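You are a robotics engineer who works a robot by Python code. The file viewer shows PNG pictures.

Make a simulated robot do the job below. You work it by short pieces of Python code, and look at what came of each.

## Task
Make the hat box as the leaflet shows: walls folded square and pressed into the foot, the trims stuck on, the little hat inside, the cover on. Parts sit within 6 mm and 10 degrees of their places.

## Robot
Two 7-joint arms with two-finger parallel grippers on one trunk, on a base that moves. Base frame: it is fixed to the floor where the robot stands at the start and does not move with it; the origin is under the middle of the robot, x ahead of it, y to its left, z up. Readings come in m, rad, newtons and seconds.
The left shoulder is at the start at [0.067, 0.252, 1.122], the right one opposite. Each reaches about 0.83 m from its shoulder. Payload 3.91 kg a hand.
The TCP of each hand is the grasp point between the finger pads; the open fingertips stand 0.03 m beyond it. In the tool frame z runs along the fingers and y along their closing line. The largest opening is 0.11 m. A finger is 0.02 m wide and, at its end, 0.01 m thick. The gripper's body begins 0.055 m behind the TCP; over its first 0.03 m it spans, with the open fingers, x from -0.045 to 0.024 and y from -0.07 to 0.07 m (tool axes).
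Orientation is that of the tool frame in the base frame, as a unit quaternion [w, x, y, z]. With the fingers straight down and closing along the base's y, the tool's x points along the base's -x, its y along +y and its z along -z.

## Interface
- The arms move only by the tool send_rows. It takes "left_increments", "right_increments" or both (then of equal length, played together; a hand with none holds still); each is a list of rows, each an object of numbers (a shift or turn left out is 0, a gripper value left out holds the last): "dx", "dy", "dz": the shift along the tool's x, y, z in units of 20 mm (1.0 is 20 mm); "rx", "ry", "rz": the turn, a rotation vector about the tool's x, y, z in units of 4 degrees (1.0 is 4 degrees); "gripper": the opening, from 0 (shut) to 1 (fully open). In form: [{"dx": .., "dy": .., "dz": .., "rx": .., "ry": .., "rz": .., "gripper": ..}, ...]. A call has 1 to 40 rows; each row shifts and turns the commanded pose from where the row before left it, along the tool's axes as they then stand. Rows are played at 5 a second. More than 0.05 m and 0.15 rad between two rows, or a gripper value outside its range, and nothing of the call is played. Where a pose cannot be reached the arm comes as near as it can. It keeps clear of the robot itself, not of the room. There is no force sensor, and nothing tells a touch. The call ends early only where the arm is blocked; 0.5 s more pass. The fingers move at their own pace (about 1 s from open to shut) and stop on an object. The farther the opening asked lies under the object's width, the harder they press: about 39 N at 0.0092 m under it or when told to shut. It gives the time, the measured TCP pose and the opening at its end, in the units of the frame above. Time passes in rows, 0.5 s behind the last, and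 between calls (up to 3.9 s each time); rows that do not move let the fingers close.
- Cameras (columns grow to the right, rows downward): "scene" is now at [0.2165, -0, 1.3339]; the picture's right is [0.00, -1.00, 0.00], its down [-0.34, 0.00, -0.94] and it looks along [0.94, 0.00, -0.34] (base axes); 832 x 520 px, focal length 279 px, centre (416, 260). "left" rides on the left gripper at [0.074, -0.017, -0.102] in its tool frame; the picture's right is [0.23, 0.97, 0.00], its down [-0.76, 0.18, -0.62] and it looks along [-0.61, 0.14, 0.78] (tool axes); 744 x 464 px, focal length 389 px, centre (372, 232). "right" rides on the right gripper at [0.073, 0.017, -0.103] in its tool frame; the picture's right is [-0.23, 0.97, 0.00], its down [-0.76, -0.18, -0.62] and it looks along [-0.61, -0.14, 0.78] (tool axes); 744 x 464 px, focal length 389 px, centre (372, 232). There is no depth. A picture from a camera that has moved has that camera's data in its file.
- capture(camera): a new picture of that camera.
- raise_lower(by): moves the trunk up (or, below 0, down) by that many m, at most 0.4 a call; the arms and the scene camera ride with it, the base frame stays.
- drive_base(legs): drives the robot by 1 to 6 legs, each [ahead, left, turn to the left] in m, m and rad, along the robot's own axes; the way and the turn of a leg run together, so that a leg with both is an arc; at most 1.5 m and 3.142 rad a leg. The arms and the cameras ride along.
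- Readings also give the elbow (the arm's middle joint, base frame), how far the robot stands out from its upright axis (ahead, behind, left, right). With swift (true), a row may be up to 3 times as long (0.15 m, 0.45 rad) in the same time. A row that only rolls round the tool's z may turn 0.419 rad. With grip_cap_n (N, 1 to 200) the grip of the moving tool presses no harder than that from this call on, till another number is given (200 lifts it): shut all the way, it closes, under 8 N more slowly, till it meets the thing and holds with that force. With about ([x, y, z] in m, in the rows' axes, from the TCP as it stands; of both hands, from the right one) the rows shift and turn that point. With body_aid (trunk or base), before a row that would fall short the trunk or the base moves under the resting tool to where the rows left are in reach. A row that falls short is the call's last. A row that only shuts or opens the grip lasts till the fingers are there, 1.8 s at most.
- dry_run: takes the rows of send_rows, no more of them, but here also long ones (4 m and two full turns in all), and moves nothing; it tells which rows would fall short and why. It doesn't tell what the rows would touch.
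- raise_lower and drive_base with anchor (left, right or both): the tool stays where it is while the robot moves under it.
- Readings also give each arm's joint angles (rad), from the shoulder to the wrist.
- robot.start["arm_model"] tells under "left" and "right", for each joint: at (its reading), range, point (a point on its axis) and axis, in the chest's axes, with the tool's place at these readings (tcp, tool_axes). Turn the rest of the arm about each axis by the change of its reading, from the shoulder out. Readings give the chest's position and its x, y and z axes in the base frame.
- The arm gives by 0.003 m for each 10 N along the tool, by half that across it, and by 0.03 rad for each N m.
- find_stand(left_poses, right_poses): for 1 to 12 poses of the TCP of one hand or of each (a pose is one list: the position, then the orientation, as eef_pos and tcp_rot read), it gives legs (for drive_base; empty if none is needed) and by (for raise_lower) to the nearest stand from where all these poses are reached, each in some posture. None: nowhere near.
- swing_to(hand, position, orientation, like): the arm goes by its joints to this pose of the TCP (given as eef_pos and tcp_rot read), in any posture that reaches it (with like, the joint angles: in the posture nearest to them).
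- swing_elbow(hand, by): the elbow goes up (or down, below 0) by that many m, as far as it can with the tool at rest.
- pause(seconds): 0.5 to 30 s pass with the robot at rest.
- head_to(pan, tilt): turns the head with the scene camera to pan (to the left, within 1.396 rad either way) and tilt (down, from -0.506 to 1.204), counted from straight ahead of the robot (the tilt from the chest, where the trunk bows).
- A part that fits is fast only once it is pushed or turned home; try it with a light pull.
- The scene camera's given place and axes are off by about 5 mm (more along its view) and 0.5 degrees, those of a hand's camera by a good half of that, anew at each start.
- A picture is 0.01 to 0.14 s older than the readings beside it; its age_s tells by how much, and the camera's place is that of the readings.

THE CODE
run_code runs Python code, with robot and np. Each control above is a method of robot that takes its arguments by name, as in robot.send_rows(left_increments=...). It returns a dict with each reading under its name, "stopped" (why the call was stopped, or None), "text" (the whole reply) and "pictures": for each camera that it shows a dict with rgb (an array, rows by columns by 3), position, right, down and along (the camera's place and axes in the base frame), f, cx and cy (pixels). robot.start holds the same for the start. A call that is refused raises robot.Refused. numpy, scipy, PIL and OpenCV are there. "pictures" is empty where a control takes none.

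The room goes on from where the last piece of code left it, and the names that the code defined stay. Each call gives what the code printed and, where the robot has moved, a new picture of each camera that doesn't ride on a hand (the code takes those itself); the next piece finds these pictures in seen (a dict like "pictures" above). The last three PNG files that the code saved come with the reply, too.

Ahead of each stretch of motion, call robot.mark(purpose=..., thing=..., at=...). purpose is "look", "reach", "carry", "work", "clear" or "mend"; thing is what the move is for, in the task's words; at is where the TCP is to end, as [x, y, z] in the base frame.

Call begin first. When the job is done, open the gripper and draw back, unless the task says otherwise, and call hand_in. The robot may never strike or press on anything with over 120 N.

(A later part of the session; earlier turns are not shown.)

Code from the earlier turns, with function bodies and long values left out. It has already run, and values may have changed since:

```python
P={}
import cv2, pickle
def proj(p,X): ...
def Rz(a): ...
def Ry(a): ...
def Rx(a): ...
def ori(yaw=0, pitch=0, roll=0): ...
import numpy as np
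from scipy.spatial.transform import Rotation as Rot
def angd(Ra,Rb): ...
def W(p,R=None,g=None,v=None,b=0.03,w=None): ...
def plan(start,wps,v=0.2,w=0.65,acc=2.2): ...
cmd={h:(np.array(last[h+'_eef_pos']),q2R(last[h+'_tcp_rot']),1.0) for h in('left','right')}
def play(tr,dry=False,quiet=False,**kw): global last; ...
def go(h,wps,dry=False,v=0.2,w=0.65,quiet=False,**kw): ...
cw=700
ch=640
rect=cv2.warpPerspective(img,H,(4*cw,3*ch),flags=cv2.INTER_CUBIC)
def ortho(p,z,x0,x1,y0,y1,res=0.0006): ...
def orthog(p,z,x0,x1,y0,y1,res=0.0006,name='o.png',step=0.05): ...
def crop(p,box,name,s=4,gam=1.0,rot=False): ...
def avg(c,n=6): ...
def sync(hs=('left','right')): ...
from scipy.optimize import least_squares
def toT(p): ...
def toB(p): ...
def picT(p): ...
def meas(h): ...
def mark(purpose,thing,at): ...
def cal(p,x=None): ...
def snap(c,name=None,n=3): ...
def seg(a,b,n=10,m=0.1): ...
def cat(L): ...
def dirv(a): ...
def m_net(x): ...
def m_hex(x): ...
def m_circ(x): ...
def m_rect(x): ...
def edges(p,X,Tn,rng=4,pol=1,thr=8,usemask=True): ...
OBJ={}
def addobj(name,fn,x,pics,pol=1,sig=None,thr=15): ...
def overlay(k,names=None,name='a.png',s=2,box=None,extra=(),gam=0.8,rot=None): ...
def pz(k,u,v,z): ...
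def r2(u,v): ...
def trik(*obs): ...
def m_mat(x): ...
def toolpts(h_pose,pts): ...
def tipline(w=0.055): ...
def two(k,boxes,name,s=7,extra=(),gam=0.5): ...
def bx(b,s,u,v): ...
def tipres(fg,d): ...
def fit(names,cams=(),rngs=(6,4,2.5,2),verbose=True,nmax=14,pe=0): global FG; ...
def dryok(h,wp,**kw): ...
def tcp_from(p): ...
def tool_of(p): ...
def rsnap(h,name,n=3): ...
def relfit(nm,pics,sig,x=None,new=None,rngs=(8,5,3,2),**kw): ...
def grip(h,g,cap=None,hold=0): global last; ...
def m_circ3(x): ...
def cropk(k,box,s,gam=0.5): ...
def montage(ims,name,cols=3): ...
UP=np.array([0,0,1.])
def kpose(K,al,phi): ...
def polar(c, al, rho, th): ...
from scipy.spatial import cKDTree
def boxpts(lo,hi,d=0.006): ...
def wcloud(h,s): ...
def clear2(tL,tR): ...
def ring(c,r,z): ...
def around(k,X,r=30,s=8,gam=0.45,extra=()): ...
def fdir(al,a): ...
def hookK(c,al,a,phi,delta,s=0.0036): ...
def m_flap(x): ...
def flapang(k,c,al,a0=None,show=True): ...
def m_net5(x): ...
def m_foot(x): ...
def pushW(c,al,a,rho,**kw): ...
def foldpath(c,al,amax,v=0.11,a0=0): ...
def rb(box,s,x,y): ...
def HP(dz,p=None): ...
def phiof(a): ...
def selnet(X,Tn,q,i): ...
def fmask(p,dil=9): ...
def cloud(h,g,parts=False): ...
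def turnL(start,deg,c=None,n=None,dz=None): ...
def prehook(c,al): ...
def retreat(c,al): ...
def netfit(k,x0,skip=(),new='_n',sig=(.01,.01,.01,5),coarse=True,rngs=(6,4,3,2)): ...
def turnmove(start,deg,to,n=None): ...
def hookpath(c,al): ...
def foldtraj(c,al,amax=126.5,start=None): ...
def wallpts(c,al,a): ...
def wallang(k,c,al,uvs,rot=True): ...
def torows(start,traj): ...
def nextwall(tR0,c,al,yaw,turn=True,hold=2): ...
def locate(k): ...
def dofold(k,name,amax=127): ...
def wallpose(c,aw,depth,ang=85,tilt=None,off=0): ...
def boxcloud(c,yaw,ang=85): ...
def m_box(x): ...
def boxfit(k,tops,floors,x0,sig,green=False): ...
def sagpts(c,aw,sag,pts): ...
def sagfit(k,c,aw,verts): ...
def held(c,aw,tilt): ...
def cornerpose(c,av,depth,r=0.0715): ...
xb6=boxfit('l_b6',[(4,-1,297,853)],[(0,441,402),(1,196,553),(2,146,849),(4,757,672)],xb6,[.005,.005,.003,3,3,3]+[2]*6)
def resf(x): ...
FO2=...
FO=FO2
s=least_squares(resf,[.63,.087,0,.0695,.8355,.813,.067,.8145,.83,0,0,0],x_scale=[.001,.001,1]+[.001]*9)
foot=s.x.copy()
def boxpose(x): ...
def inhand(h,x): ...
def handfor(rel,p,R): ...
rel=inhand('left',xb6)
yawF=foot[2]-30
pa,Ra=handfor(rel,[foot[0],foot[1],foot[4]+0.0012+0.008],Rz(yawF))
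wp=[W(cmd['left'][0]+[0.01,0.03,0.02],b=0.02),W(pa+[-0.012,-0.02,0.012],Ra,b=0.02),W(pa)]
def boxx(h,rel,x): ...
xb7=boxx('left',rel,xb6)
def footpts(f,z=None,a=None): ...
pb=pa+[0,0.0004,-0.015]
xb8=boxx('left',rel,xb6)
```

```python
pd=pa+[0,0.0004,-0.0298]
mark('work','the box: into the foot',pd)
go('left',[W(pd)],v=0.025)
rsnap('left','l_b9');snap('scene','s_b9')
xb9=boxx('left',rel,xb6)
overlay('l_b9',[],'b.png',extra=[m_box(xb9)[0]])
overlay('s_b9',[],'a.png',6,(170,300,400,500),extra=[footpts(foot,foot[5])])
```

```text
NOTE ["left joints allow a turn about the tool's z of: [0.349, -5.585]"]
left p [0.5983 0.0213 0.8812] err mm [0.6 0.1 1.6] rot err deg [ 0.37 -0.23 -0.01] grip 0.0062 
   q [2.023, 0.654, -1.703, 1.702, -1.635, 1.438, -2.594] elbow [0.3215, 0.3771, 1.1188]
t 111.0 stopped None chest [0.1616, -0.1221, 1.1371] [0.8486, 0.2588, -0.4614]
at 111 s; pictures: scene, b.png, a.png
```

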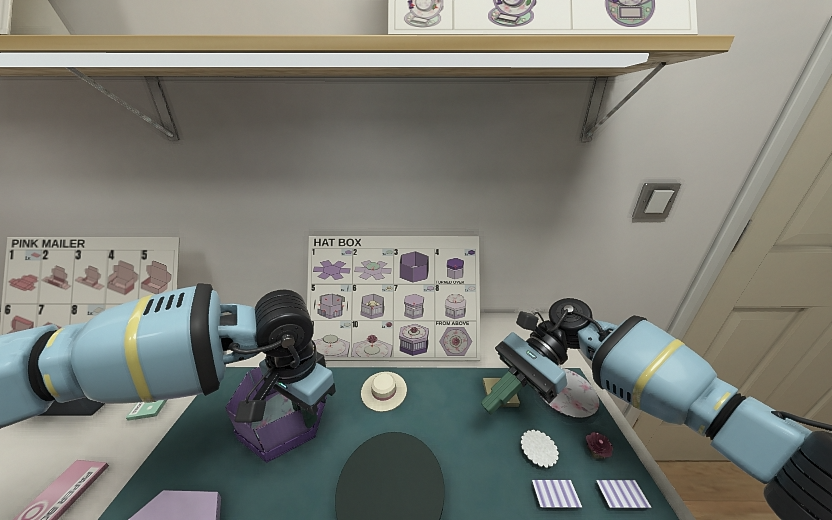

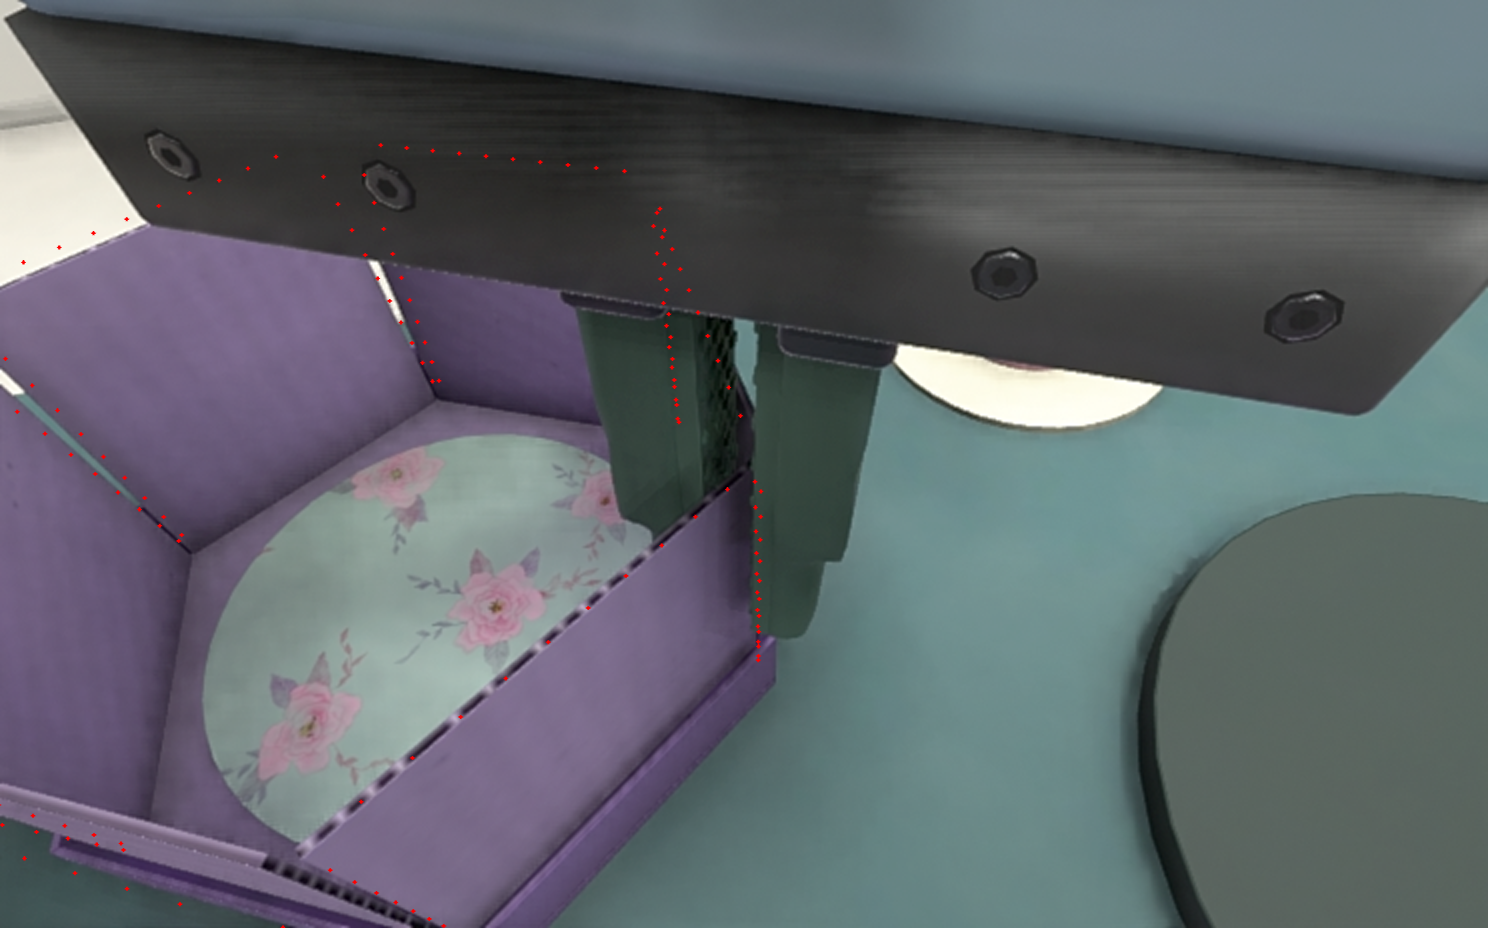

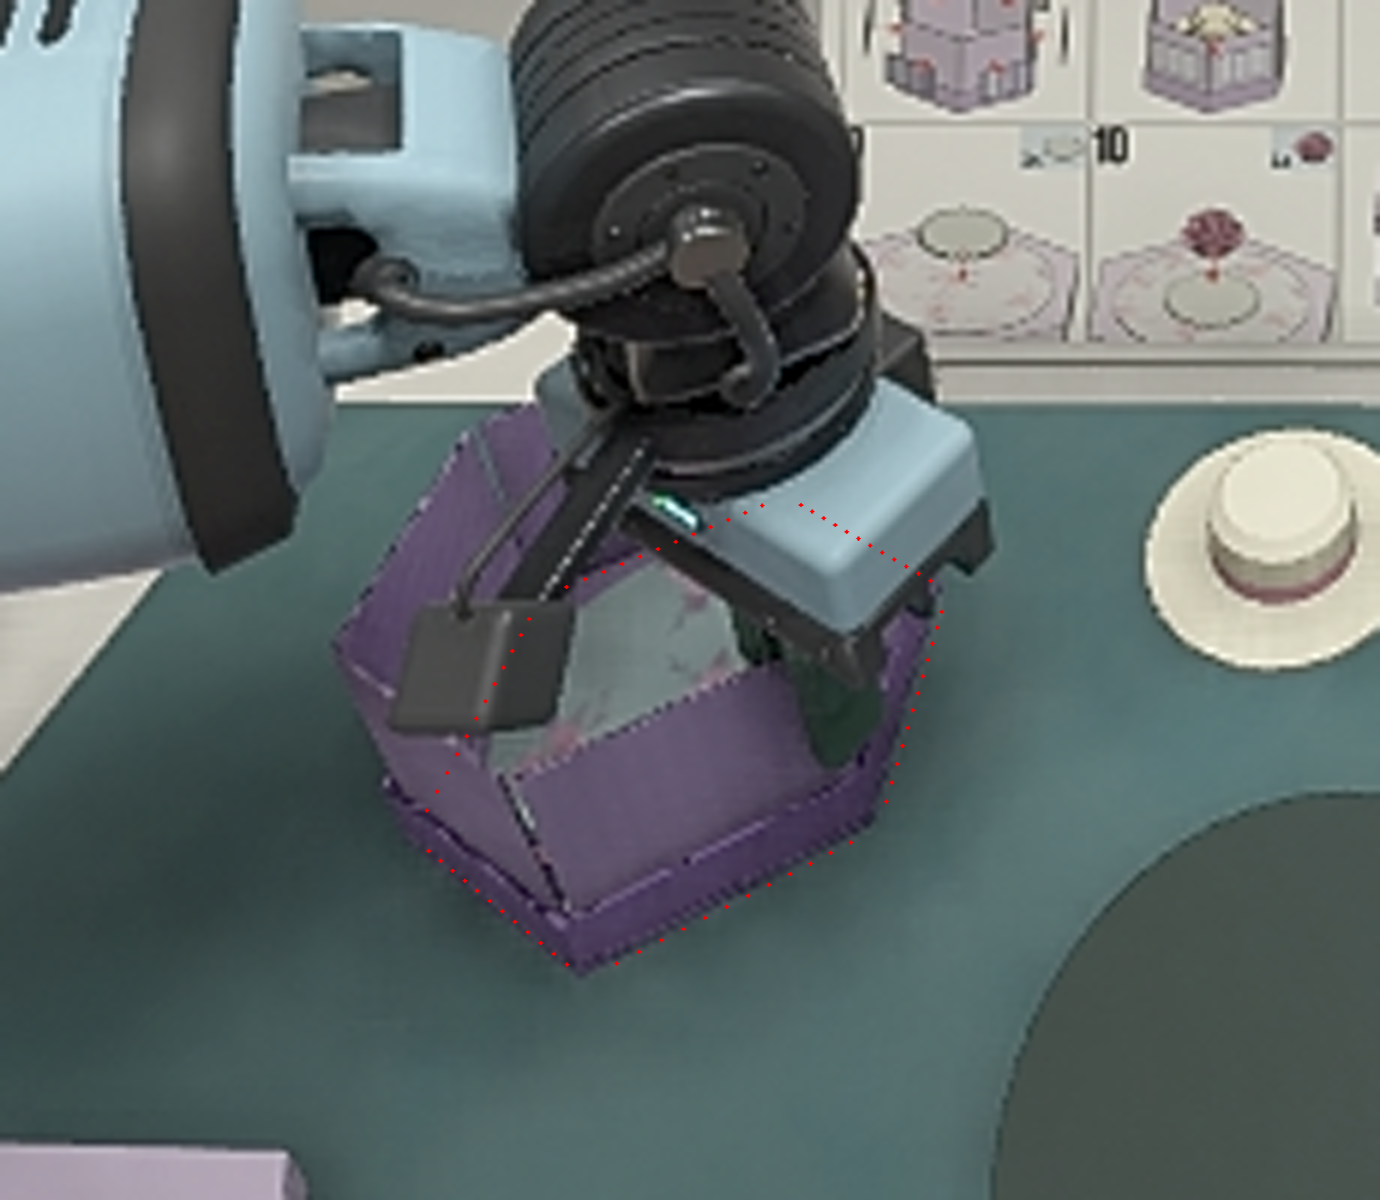

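```python
cF=np.array([foot[0]+0.0005,foot[1]+0.0008,0.814]);xF=np.r_[cF,yawF,0,0,[88.5]*6]
s0=cmd['left'];s1=(s0[0]+UP*0.002,s0[1],0.25)
pp=np.array([cF[0],cF[1],0.8395])
tL=[s1]*2+plan(s1,[W(s1[0]+UP*0.06,b=0.014),W(pp+UP*0.10+dirv(yawF-90)*0.01,ori(-20),g=0.25,b=0.03),W(pp+UP*0.014,b=0.004),W(pp,v=0.025)],0.14)
tL+=[tL[-1]]*2
bt=cKDTree(boxcloud(cF,yawF,88.5));print(np.round([bt.query(wcloud('left',s))[0].min()*1000 for s in tL]))
mark('work','the box: press it home in the foot',pp)
play({'left':tL},grip_cap_n=200)
rsnap('left','l_b10');snap('scene','s_b10')
xg=relfit('green',['l_b10'],[.01,.01,.01,1e-6],x=[cF[0],cF[1],pp[2]-0.0307,0.056],pol=0,thr=4,new='_g')
overlay('l_b10',['_g'],'b.png')
```

```text
[10. 10. 10. 10. 13. 18. 24. 33. 32. 33. 13.  9.  6.  5.  6.  6.  6.]
NOTE ["left joints allow a turn about the tool's z of: [0.175, -5.585]"]
left p [0.6348 0.0857 0.8439] err mm [0.9 0.4 4.4] rot err deg [0.   0.   0.25] grip 0.0277 
   q [1.96, 0.716, -1.709, 1.517, -1.63, 1.368, -2.674] elbow [0.3054, 0.3905, 1.0975]
t 114.5 stopped None chest [0.1619, -0.1225, 1.1355] [0.8474, 0.2586, -0.4637]
_g [0.6342 0.0866 0.809  0.056 ] l_b10:46/0.11
at 115 s; pictures: scene, b.png
```

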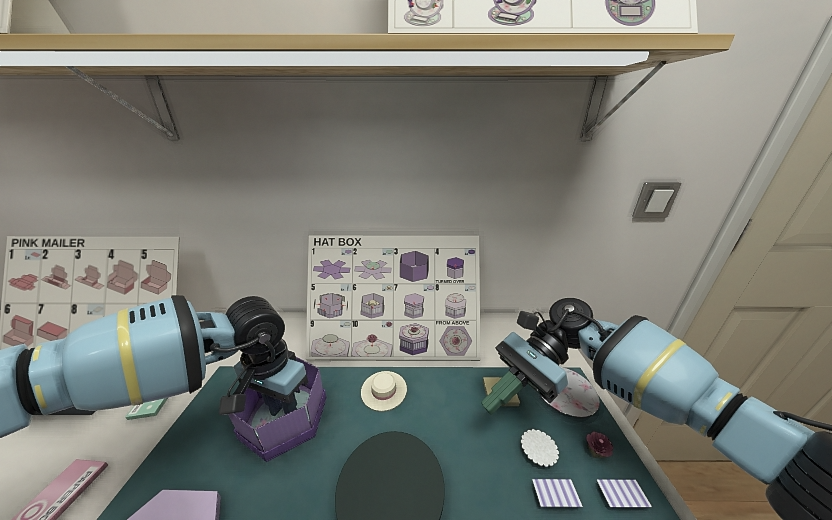

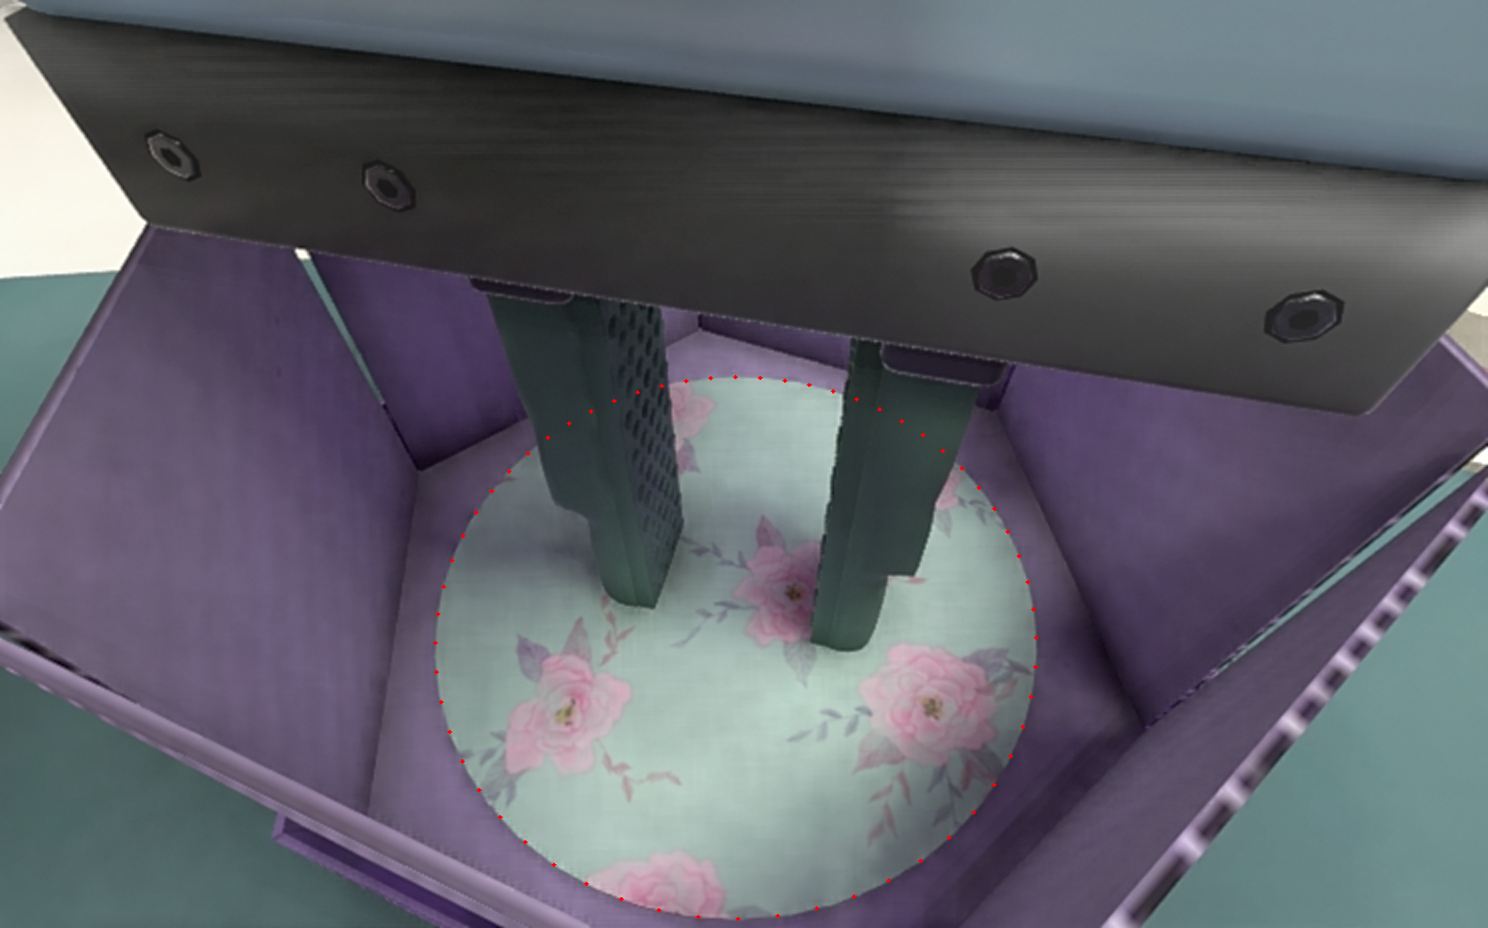

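```python
def warpq(img,quad,w=600,h=340,m=40):
    H=cv2.getPerspectiveTransform(np.float32(quad),np.float32([[m,m],[w+m,m],[w+m,h+m],[m,h+m]]));return cv2.warpPerspective(img,H,(w+2*m,h+2*m),flags=cv2.INTER_CUBIC)
ox,oy=2*cw,2*ch
q1=warpq(rect,np.array([[358,402],[545,352],[543,455],[358,505]])+[ox,oy])
q2=warpq(rect,np.array([[150,345],[313,400],[313,502],[147,440]])+[ox,oy])
q3=warpq(rect,np.array([[388,486],[540,452],[538,532],[388,570]])+[0,ch])
q4=warpq(rect,np.array([[113,427],[253,482],[251,565],[111,508]])+[0,ch])
x=OBJ['p1']['x'];V=np.array([[x[0]+a*.017,x[1]+b*.030,x[2]] for a,b in[(1,1),(1,-1),(-1,-1),(-1,1)]])
q5=warpq(np.ascontiguousarray(P['right2']['rgb']),proj(cal(P['right2']),V))
x=OBJ['p0']['x'];V=np.array([[x[0]+a*.017,x[1]+b*.030,x[2]] for a,b in[(1,1),(1,-1),(-1,-1),(-1,1)]])
q6=warpq(np.ascontiguousarray(P['l_b1']['rgb']),proj(cal(P['l_b1']),V))
montage([q1,q2,q3,q4,q5,q6],'a.png',2)
```

```text
at 115 s; pictures: a.png
```

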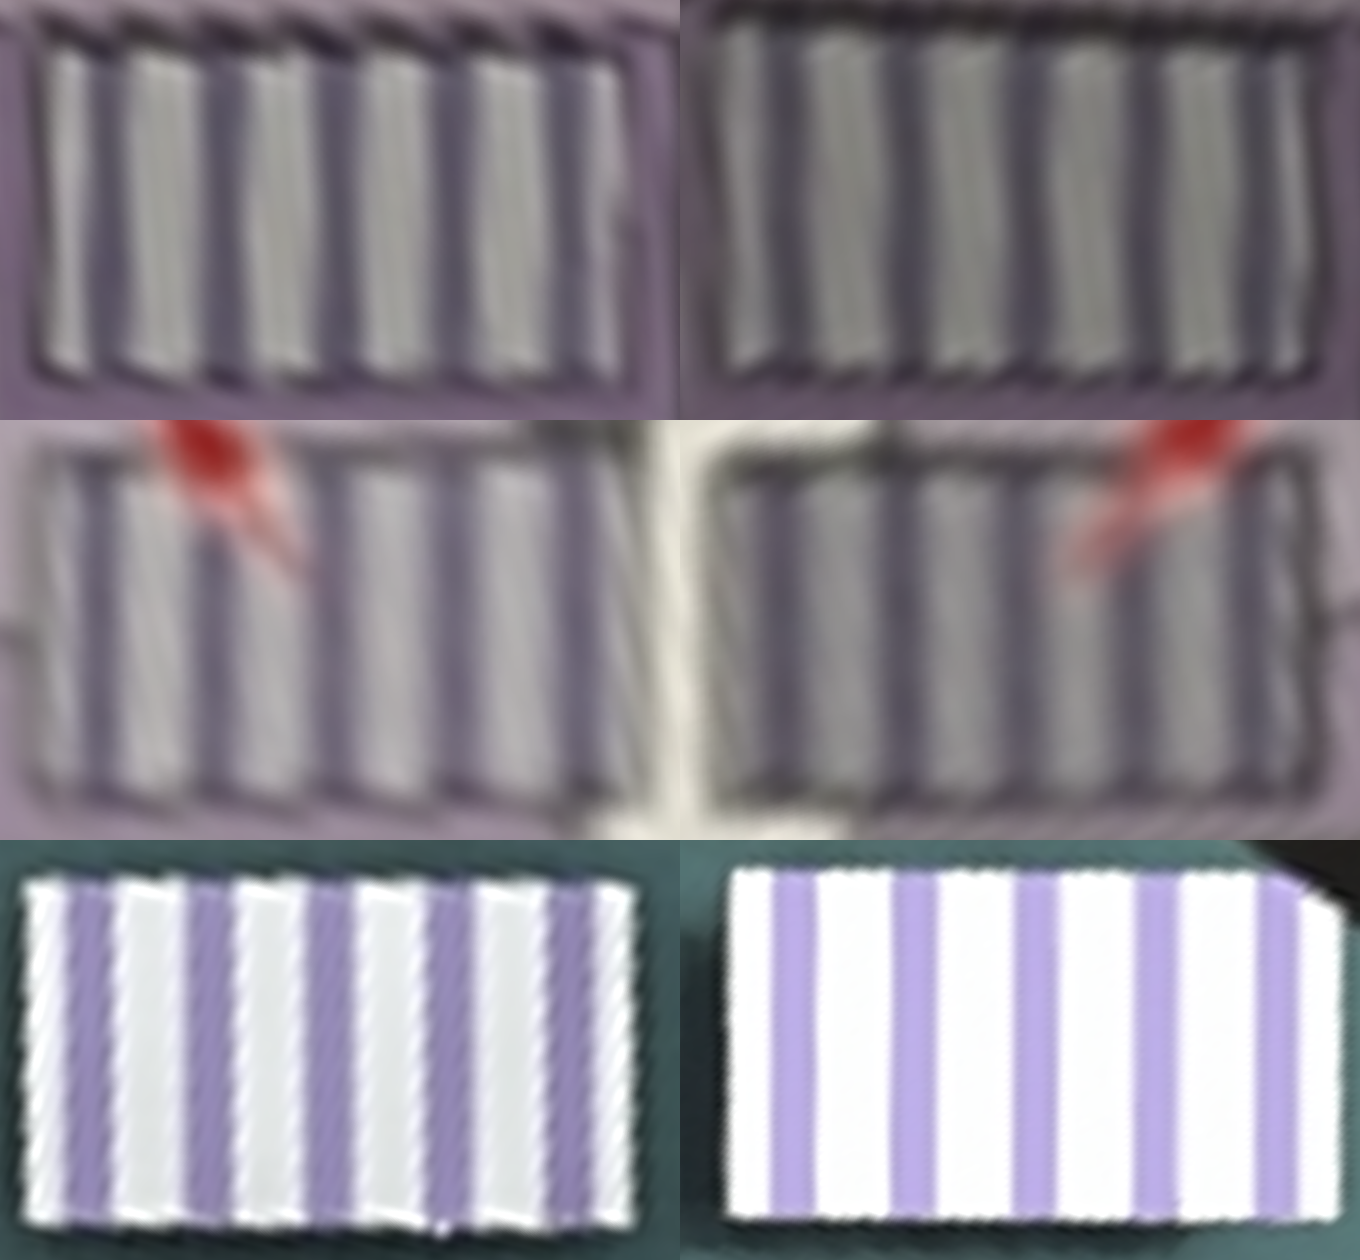

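```python
xF=boxfit('l_b10',[],[(0,701,331),(1,419,469),(4,1148,727),(5,996,410)],np.r_[0.634,0.086,0.808,yawF,0,0,[88.5]*6],[.005,.005,.0003,3,.1,.1]+[1]*6)
xF[2]=0.814
av=xF[3]-90
pc,Rc=cornerpose(xF,av,0.04,0.0725)
s0=cmd['left']
tL=plan(s0,[W(s0[0]-UP*0.003)],0.02);tL+=[tL[-1]]*2
mark('work','the box: press it home in the foot',tL[-1][0])
play({'left':tL})
tL=plan(cmd['left'],[W(pp+UP*0.10+dirv(av)*0.01,b=0.03),W(pc+UP*0.062,Rc,b=0.014),W(pc+UP*0.02,g=0.22,b=0.005),W(pc,g=0.14,v=0.08)],0.15)
bt=cKDTree(boxcloud(xF,xF[3],88.5));print(np.round([bt.query(wcloud('left',s))[0].min()*1000 for s in tL]))
mark('reach','the box, by a corner',pc)
play({'left':tL})
rsnap('left','l_b11');overlay('l_b11',[],'a.png',extra=[m_box(xF)[0]])
```

```text
[  0.6345   0.0853   0.8082 -28.4052   0.019    0.0115  88.5     88.5     88.5     88.5     88.5     88.5   ] 
 res [ 0.2  1.  -1.2 -1.4  1.  -0.1 -0.2 -0. ]
NOTE ["left joints allow a turn about the tool's z of: [0.175, -5.585]"]
left p [0.6349 0.0856 0.8437] err mm [1.  0.3 7.2] rot err deg [-0.04 -0.11  0.25] grip 0.0277 
   q [1.96, 0.714, -1.707, 1.515, -1.632, 1.368, -2.676] elbow [0.3054, 0.3905, 1.0975]
t 115.4 stopped None chest [0.1614, -0.1227, 1.1356] [0.8476, 0.2587, -0.4632]
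[ 6. 25. 31. 33. 23. 21.  9.  7.  5.  4.]
NOTE ["left joints allow a turn about the tool's z of: [0.349, -5.585]"]
left p [0.599  0.0232 0.8799] err mm [-1.   1.6 -2.2] rot err deg [-0.06  0.15 -0.07] grip 0.0151 
   q [2.042, 0.658, -1.717, 1.689, -1.6, 1.419, -2.604] elbow [0.3223, 0.3775, 1.1154]
t 118.1 stopped None chest [0.1631, -0.1219, 1.1353] [0.8465, 0.2581, -0.4656]
at 118 s; pictures: scene, a.png
```

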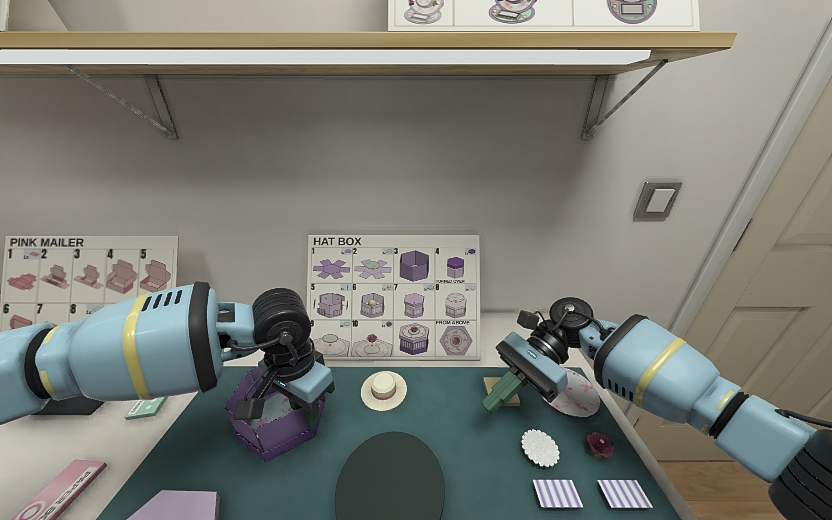

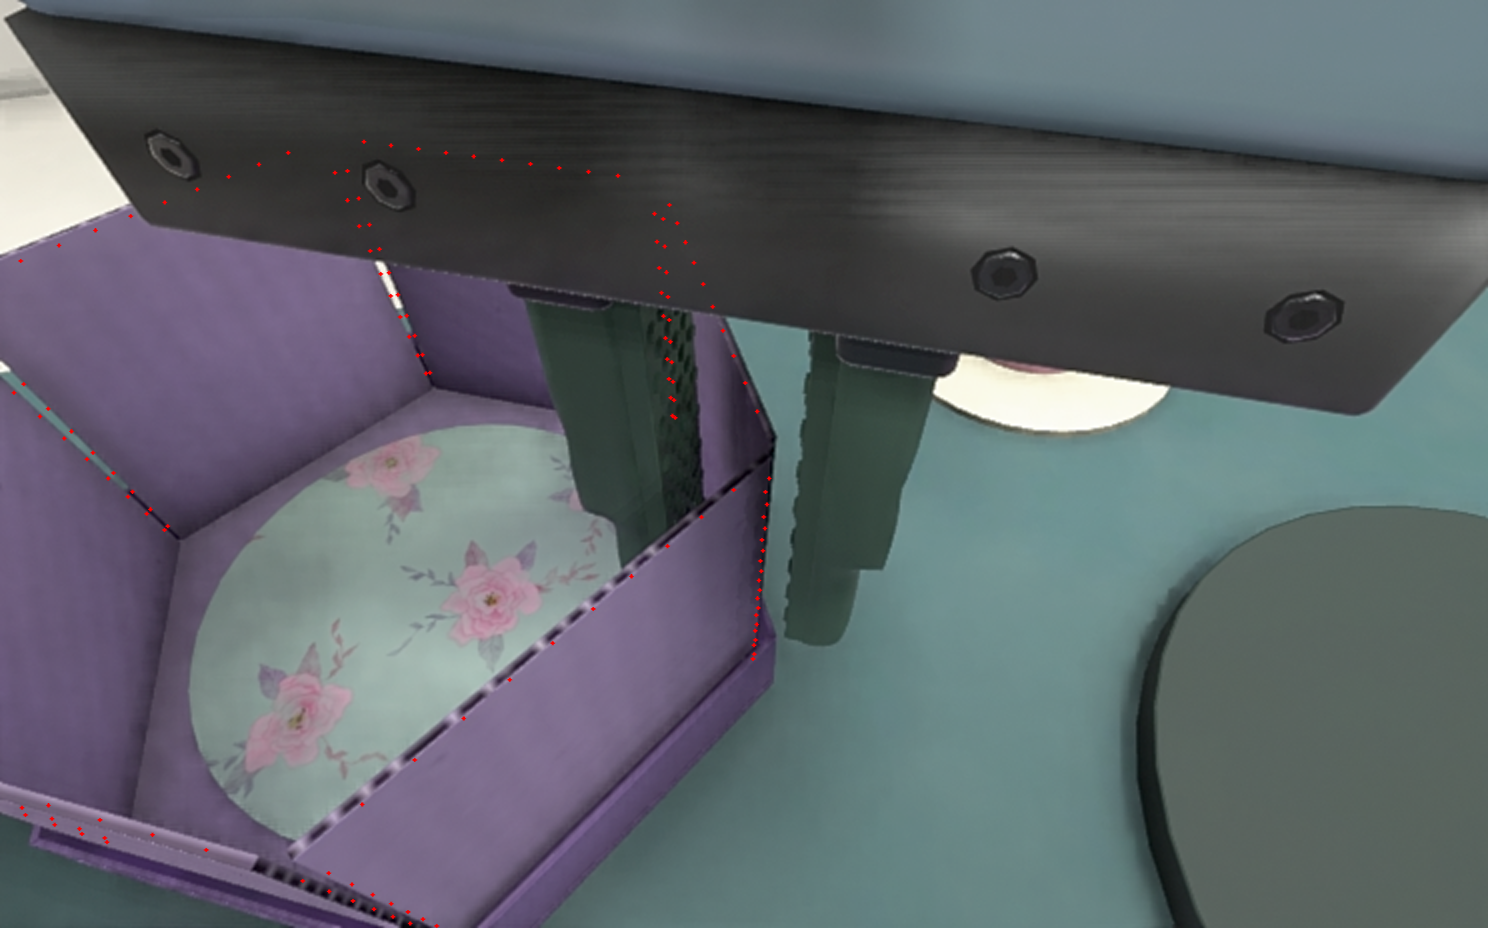

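```python
grip('left',0.0,cap=12)
mark('carry','the box with its foot',[0.5157,-0.199,0.892])
go('left',[W(pc+UP*0.018)],v=0.04)
rsnap('left','l_b12');snap('scene','s_b12')
overlay('l_b12',[],'b.png',extra=[m_box(xF+np.r_[0,0,0.018,np.zeros(9)])[0]])
overlay('s_b12',[],'a.png',6,(170,300,400,500),extra=[footpts(foot,foot[5])])
```

```text
left grip 0.0062 t 118.8 None
NOTE ["left joints allow a turn about the tool's z of: [0.349, -5.585]"]
left p [0.599  0.0222 0.8979] err mm [-1.   0.7 -2.2] rot err deg [-0.11  0.04 -0.07] grip 0.0059 
   q [2.066, 0.663, -1.698, 1.698, -1.578, 1.449, -2.602] elbow [0.3201, 0.3796, 1.1258]
t 120.1 stopped None chest [0.1631, -0.1219, 1.1353] [0.8465, 0.2581, -0.4656]
at 120 s; pictures: scene, b.png, a.png
```

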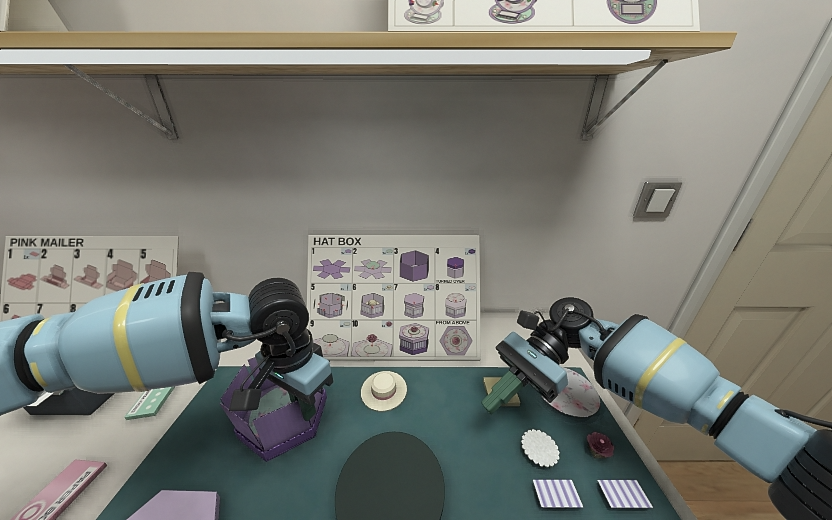

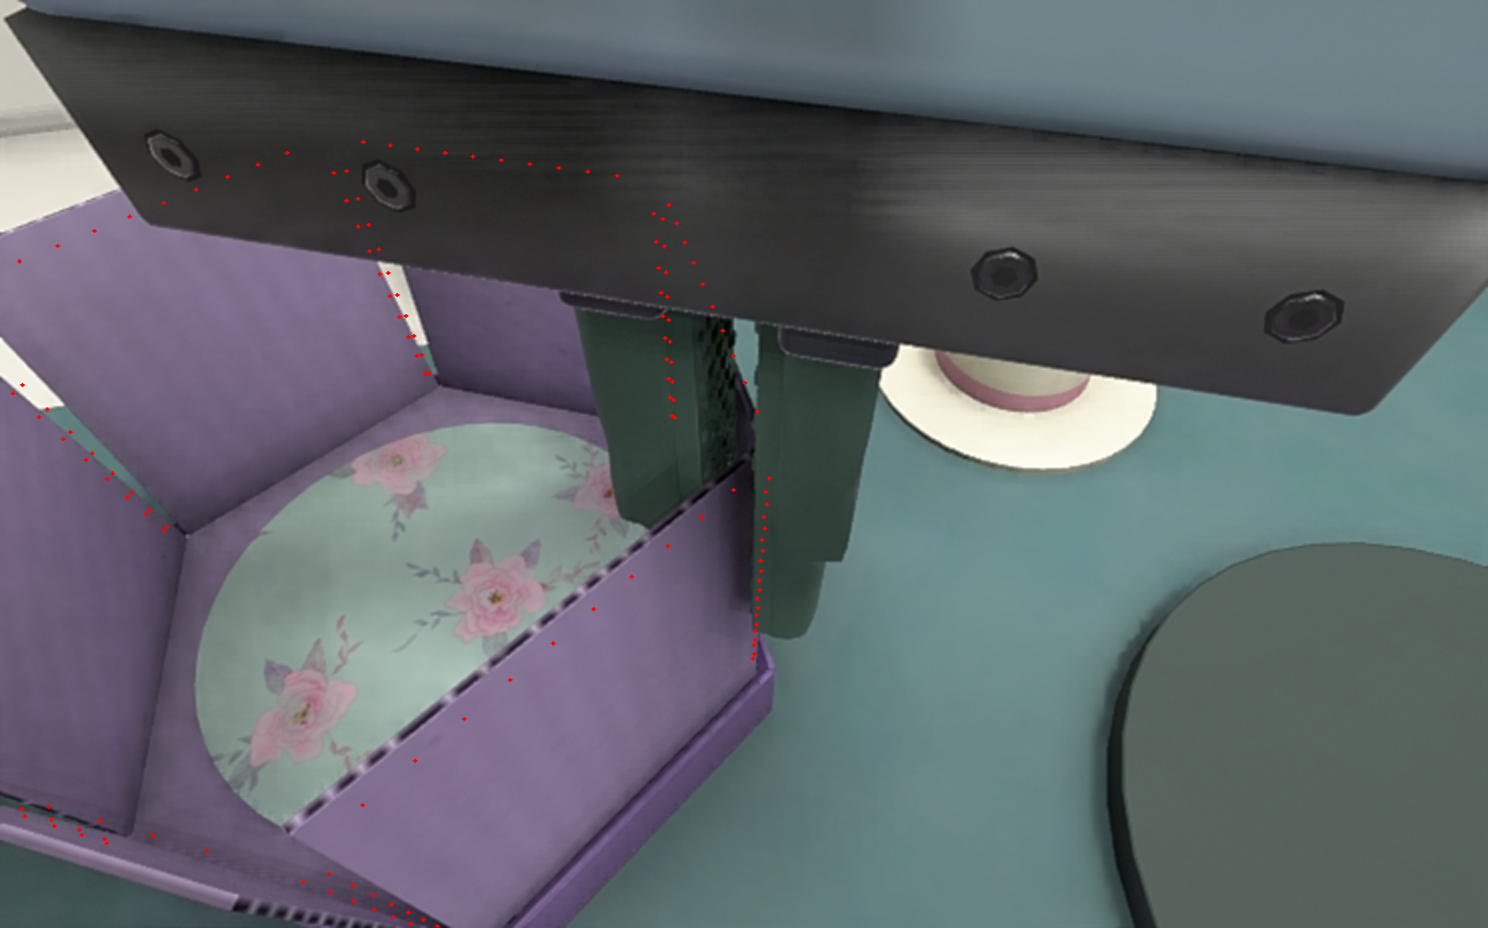

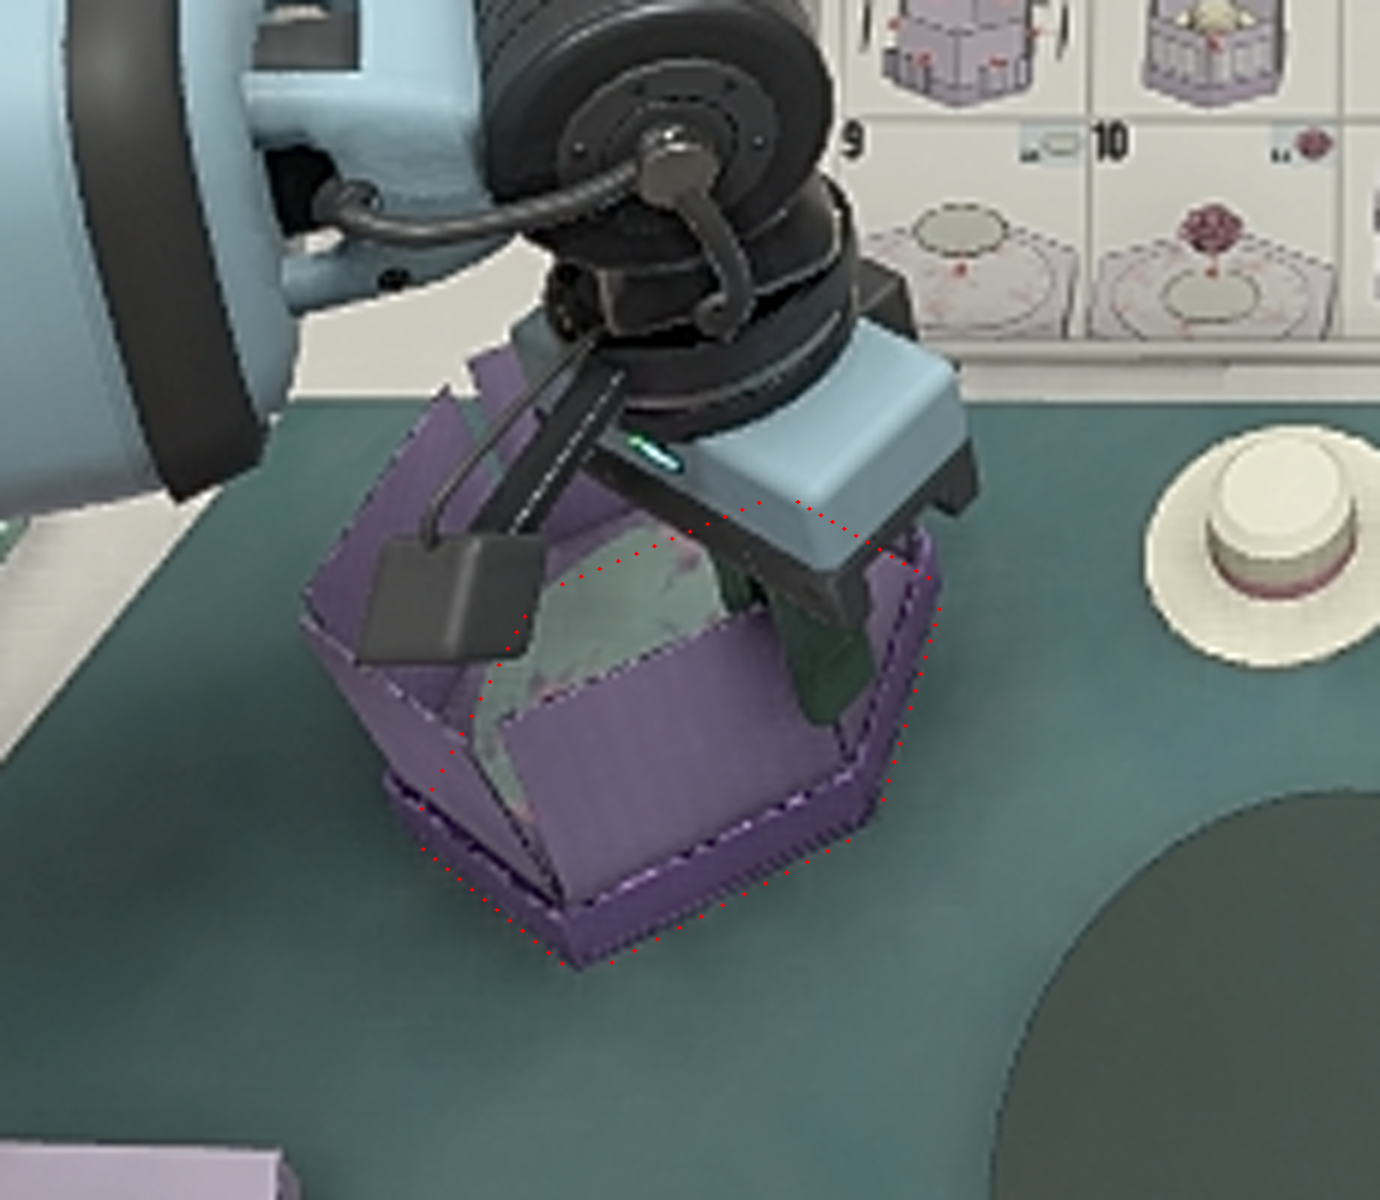

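```python
mark('mend','the box: back into the foot',pc)
go('left',[W(pc-UP*0.003)],v=0.03)
rsnap('left','l_b13');overlay('l_b13',[],'a.png')
aw=xF[3]-60
pw,Rw=wallpose(xF,aw,0.071,90,off=0.0018)
s0=cmd['left'];s1=(s0[0]+UP*0.003,s0[1],0.27)
tL=[s1]*2+plan(s1,[W(pw+UP*0.02+dirv(aw)*0.001,Rw,b=0.008),W(pw,g=0.14,v=0.05)],0.08,0.55)
bt=cKDTree(np.concatenate([boxcloud(xF,xF[3],88.5),footpts(np.r_[xF[:2],xF[3]+30,foot[3:]],foot[4]+0.002)]));print(np.round([bt.query(wcloud('left',s))[0].min()*1000 for s in tL]))
mark('reach','the box and its foot, by a wall and the rim',pw)
play({'left':tL},grip_cap_n=200)
rsnap('left','l_b14');overlay('l_b14',[],'b.png',extra=[m_box(xF)[0]])
```

```text
NOTE ["left joints allow a turn about the tool's z of: [0.349, -5.585]"]
left p [0.6004 0.0217 0.8795] err mm [0.4 0.1 0.4] rot err deg [ 0.02 -0.26 -0.07] grip 0.0059 
   q [2.035, 0.658, -1.71, 1.691, -1.607, 1.421, -2.601] elbow [0.3222, 0.3768, 1.1178]
t 121.5 stopped None chest [0.1625, -0.1221, 1.1343] [0.8468, 0.2583, -0.465]
[11. 11. 10.  9.  9. 11. 13. 12.  9.  6.  5.]
NOTE ["left joints allow a turn about the tool's z of: [0.698, -5.236]"]
left p [0.637  0.0188 0.8494] err mm [ 0.7  0.2 -1.7] rot err deg [ 0.14  0.21 -0.07] grip 0.016 
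   q [1.969, 0.569, -1.702, 1.487, -1.628, 1.393, -2.189] elbow [0.3424, 0.3564, 1.0975]
t 124.4 stopped None chest [0.162, -0.1207, 1.1332] [0.8465, 0.2581, -0.4656]
at 124 s; pictures: scene, a.png, b.png
```

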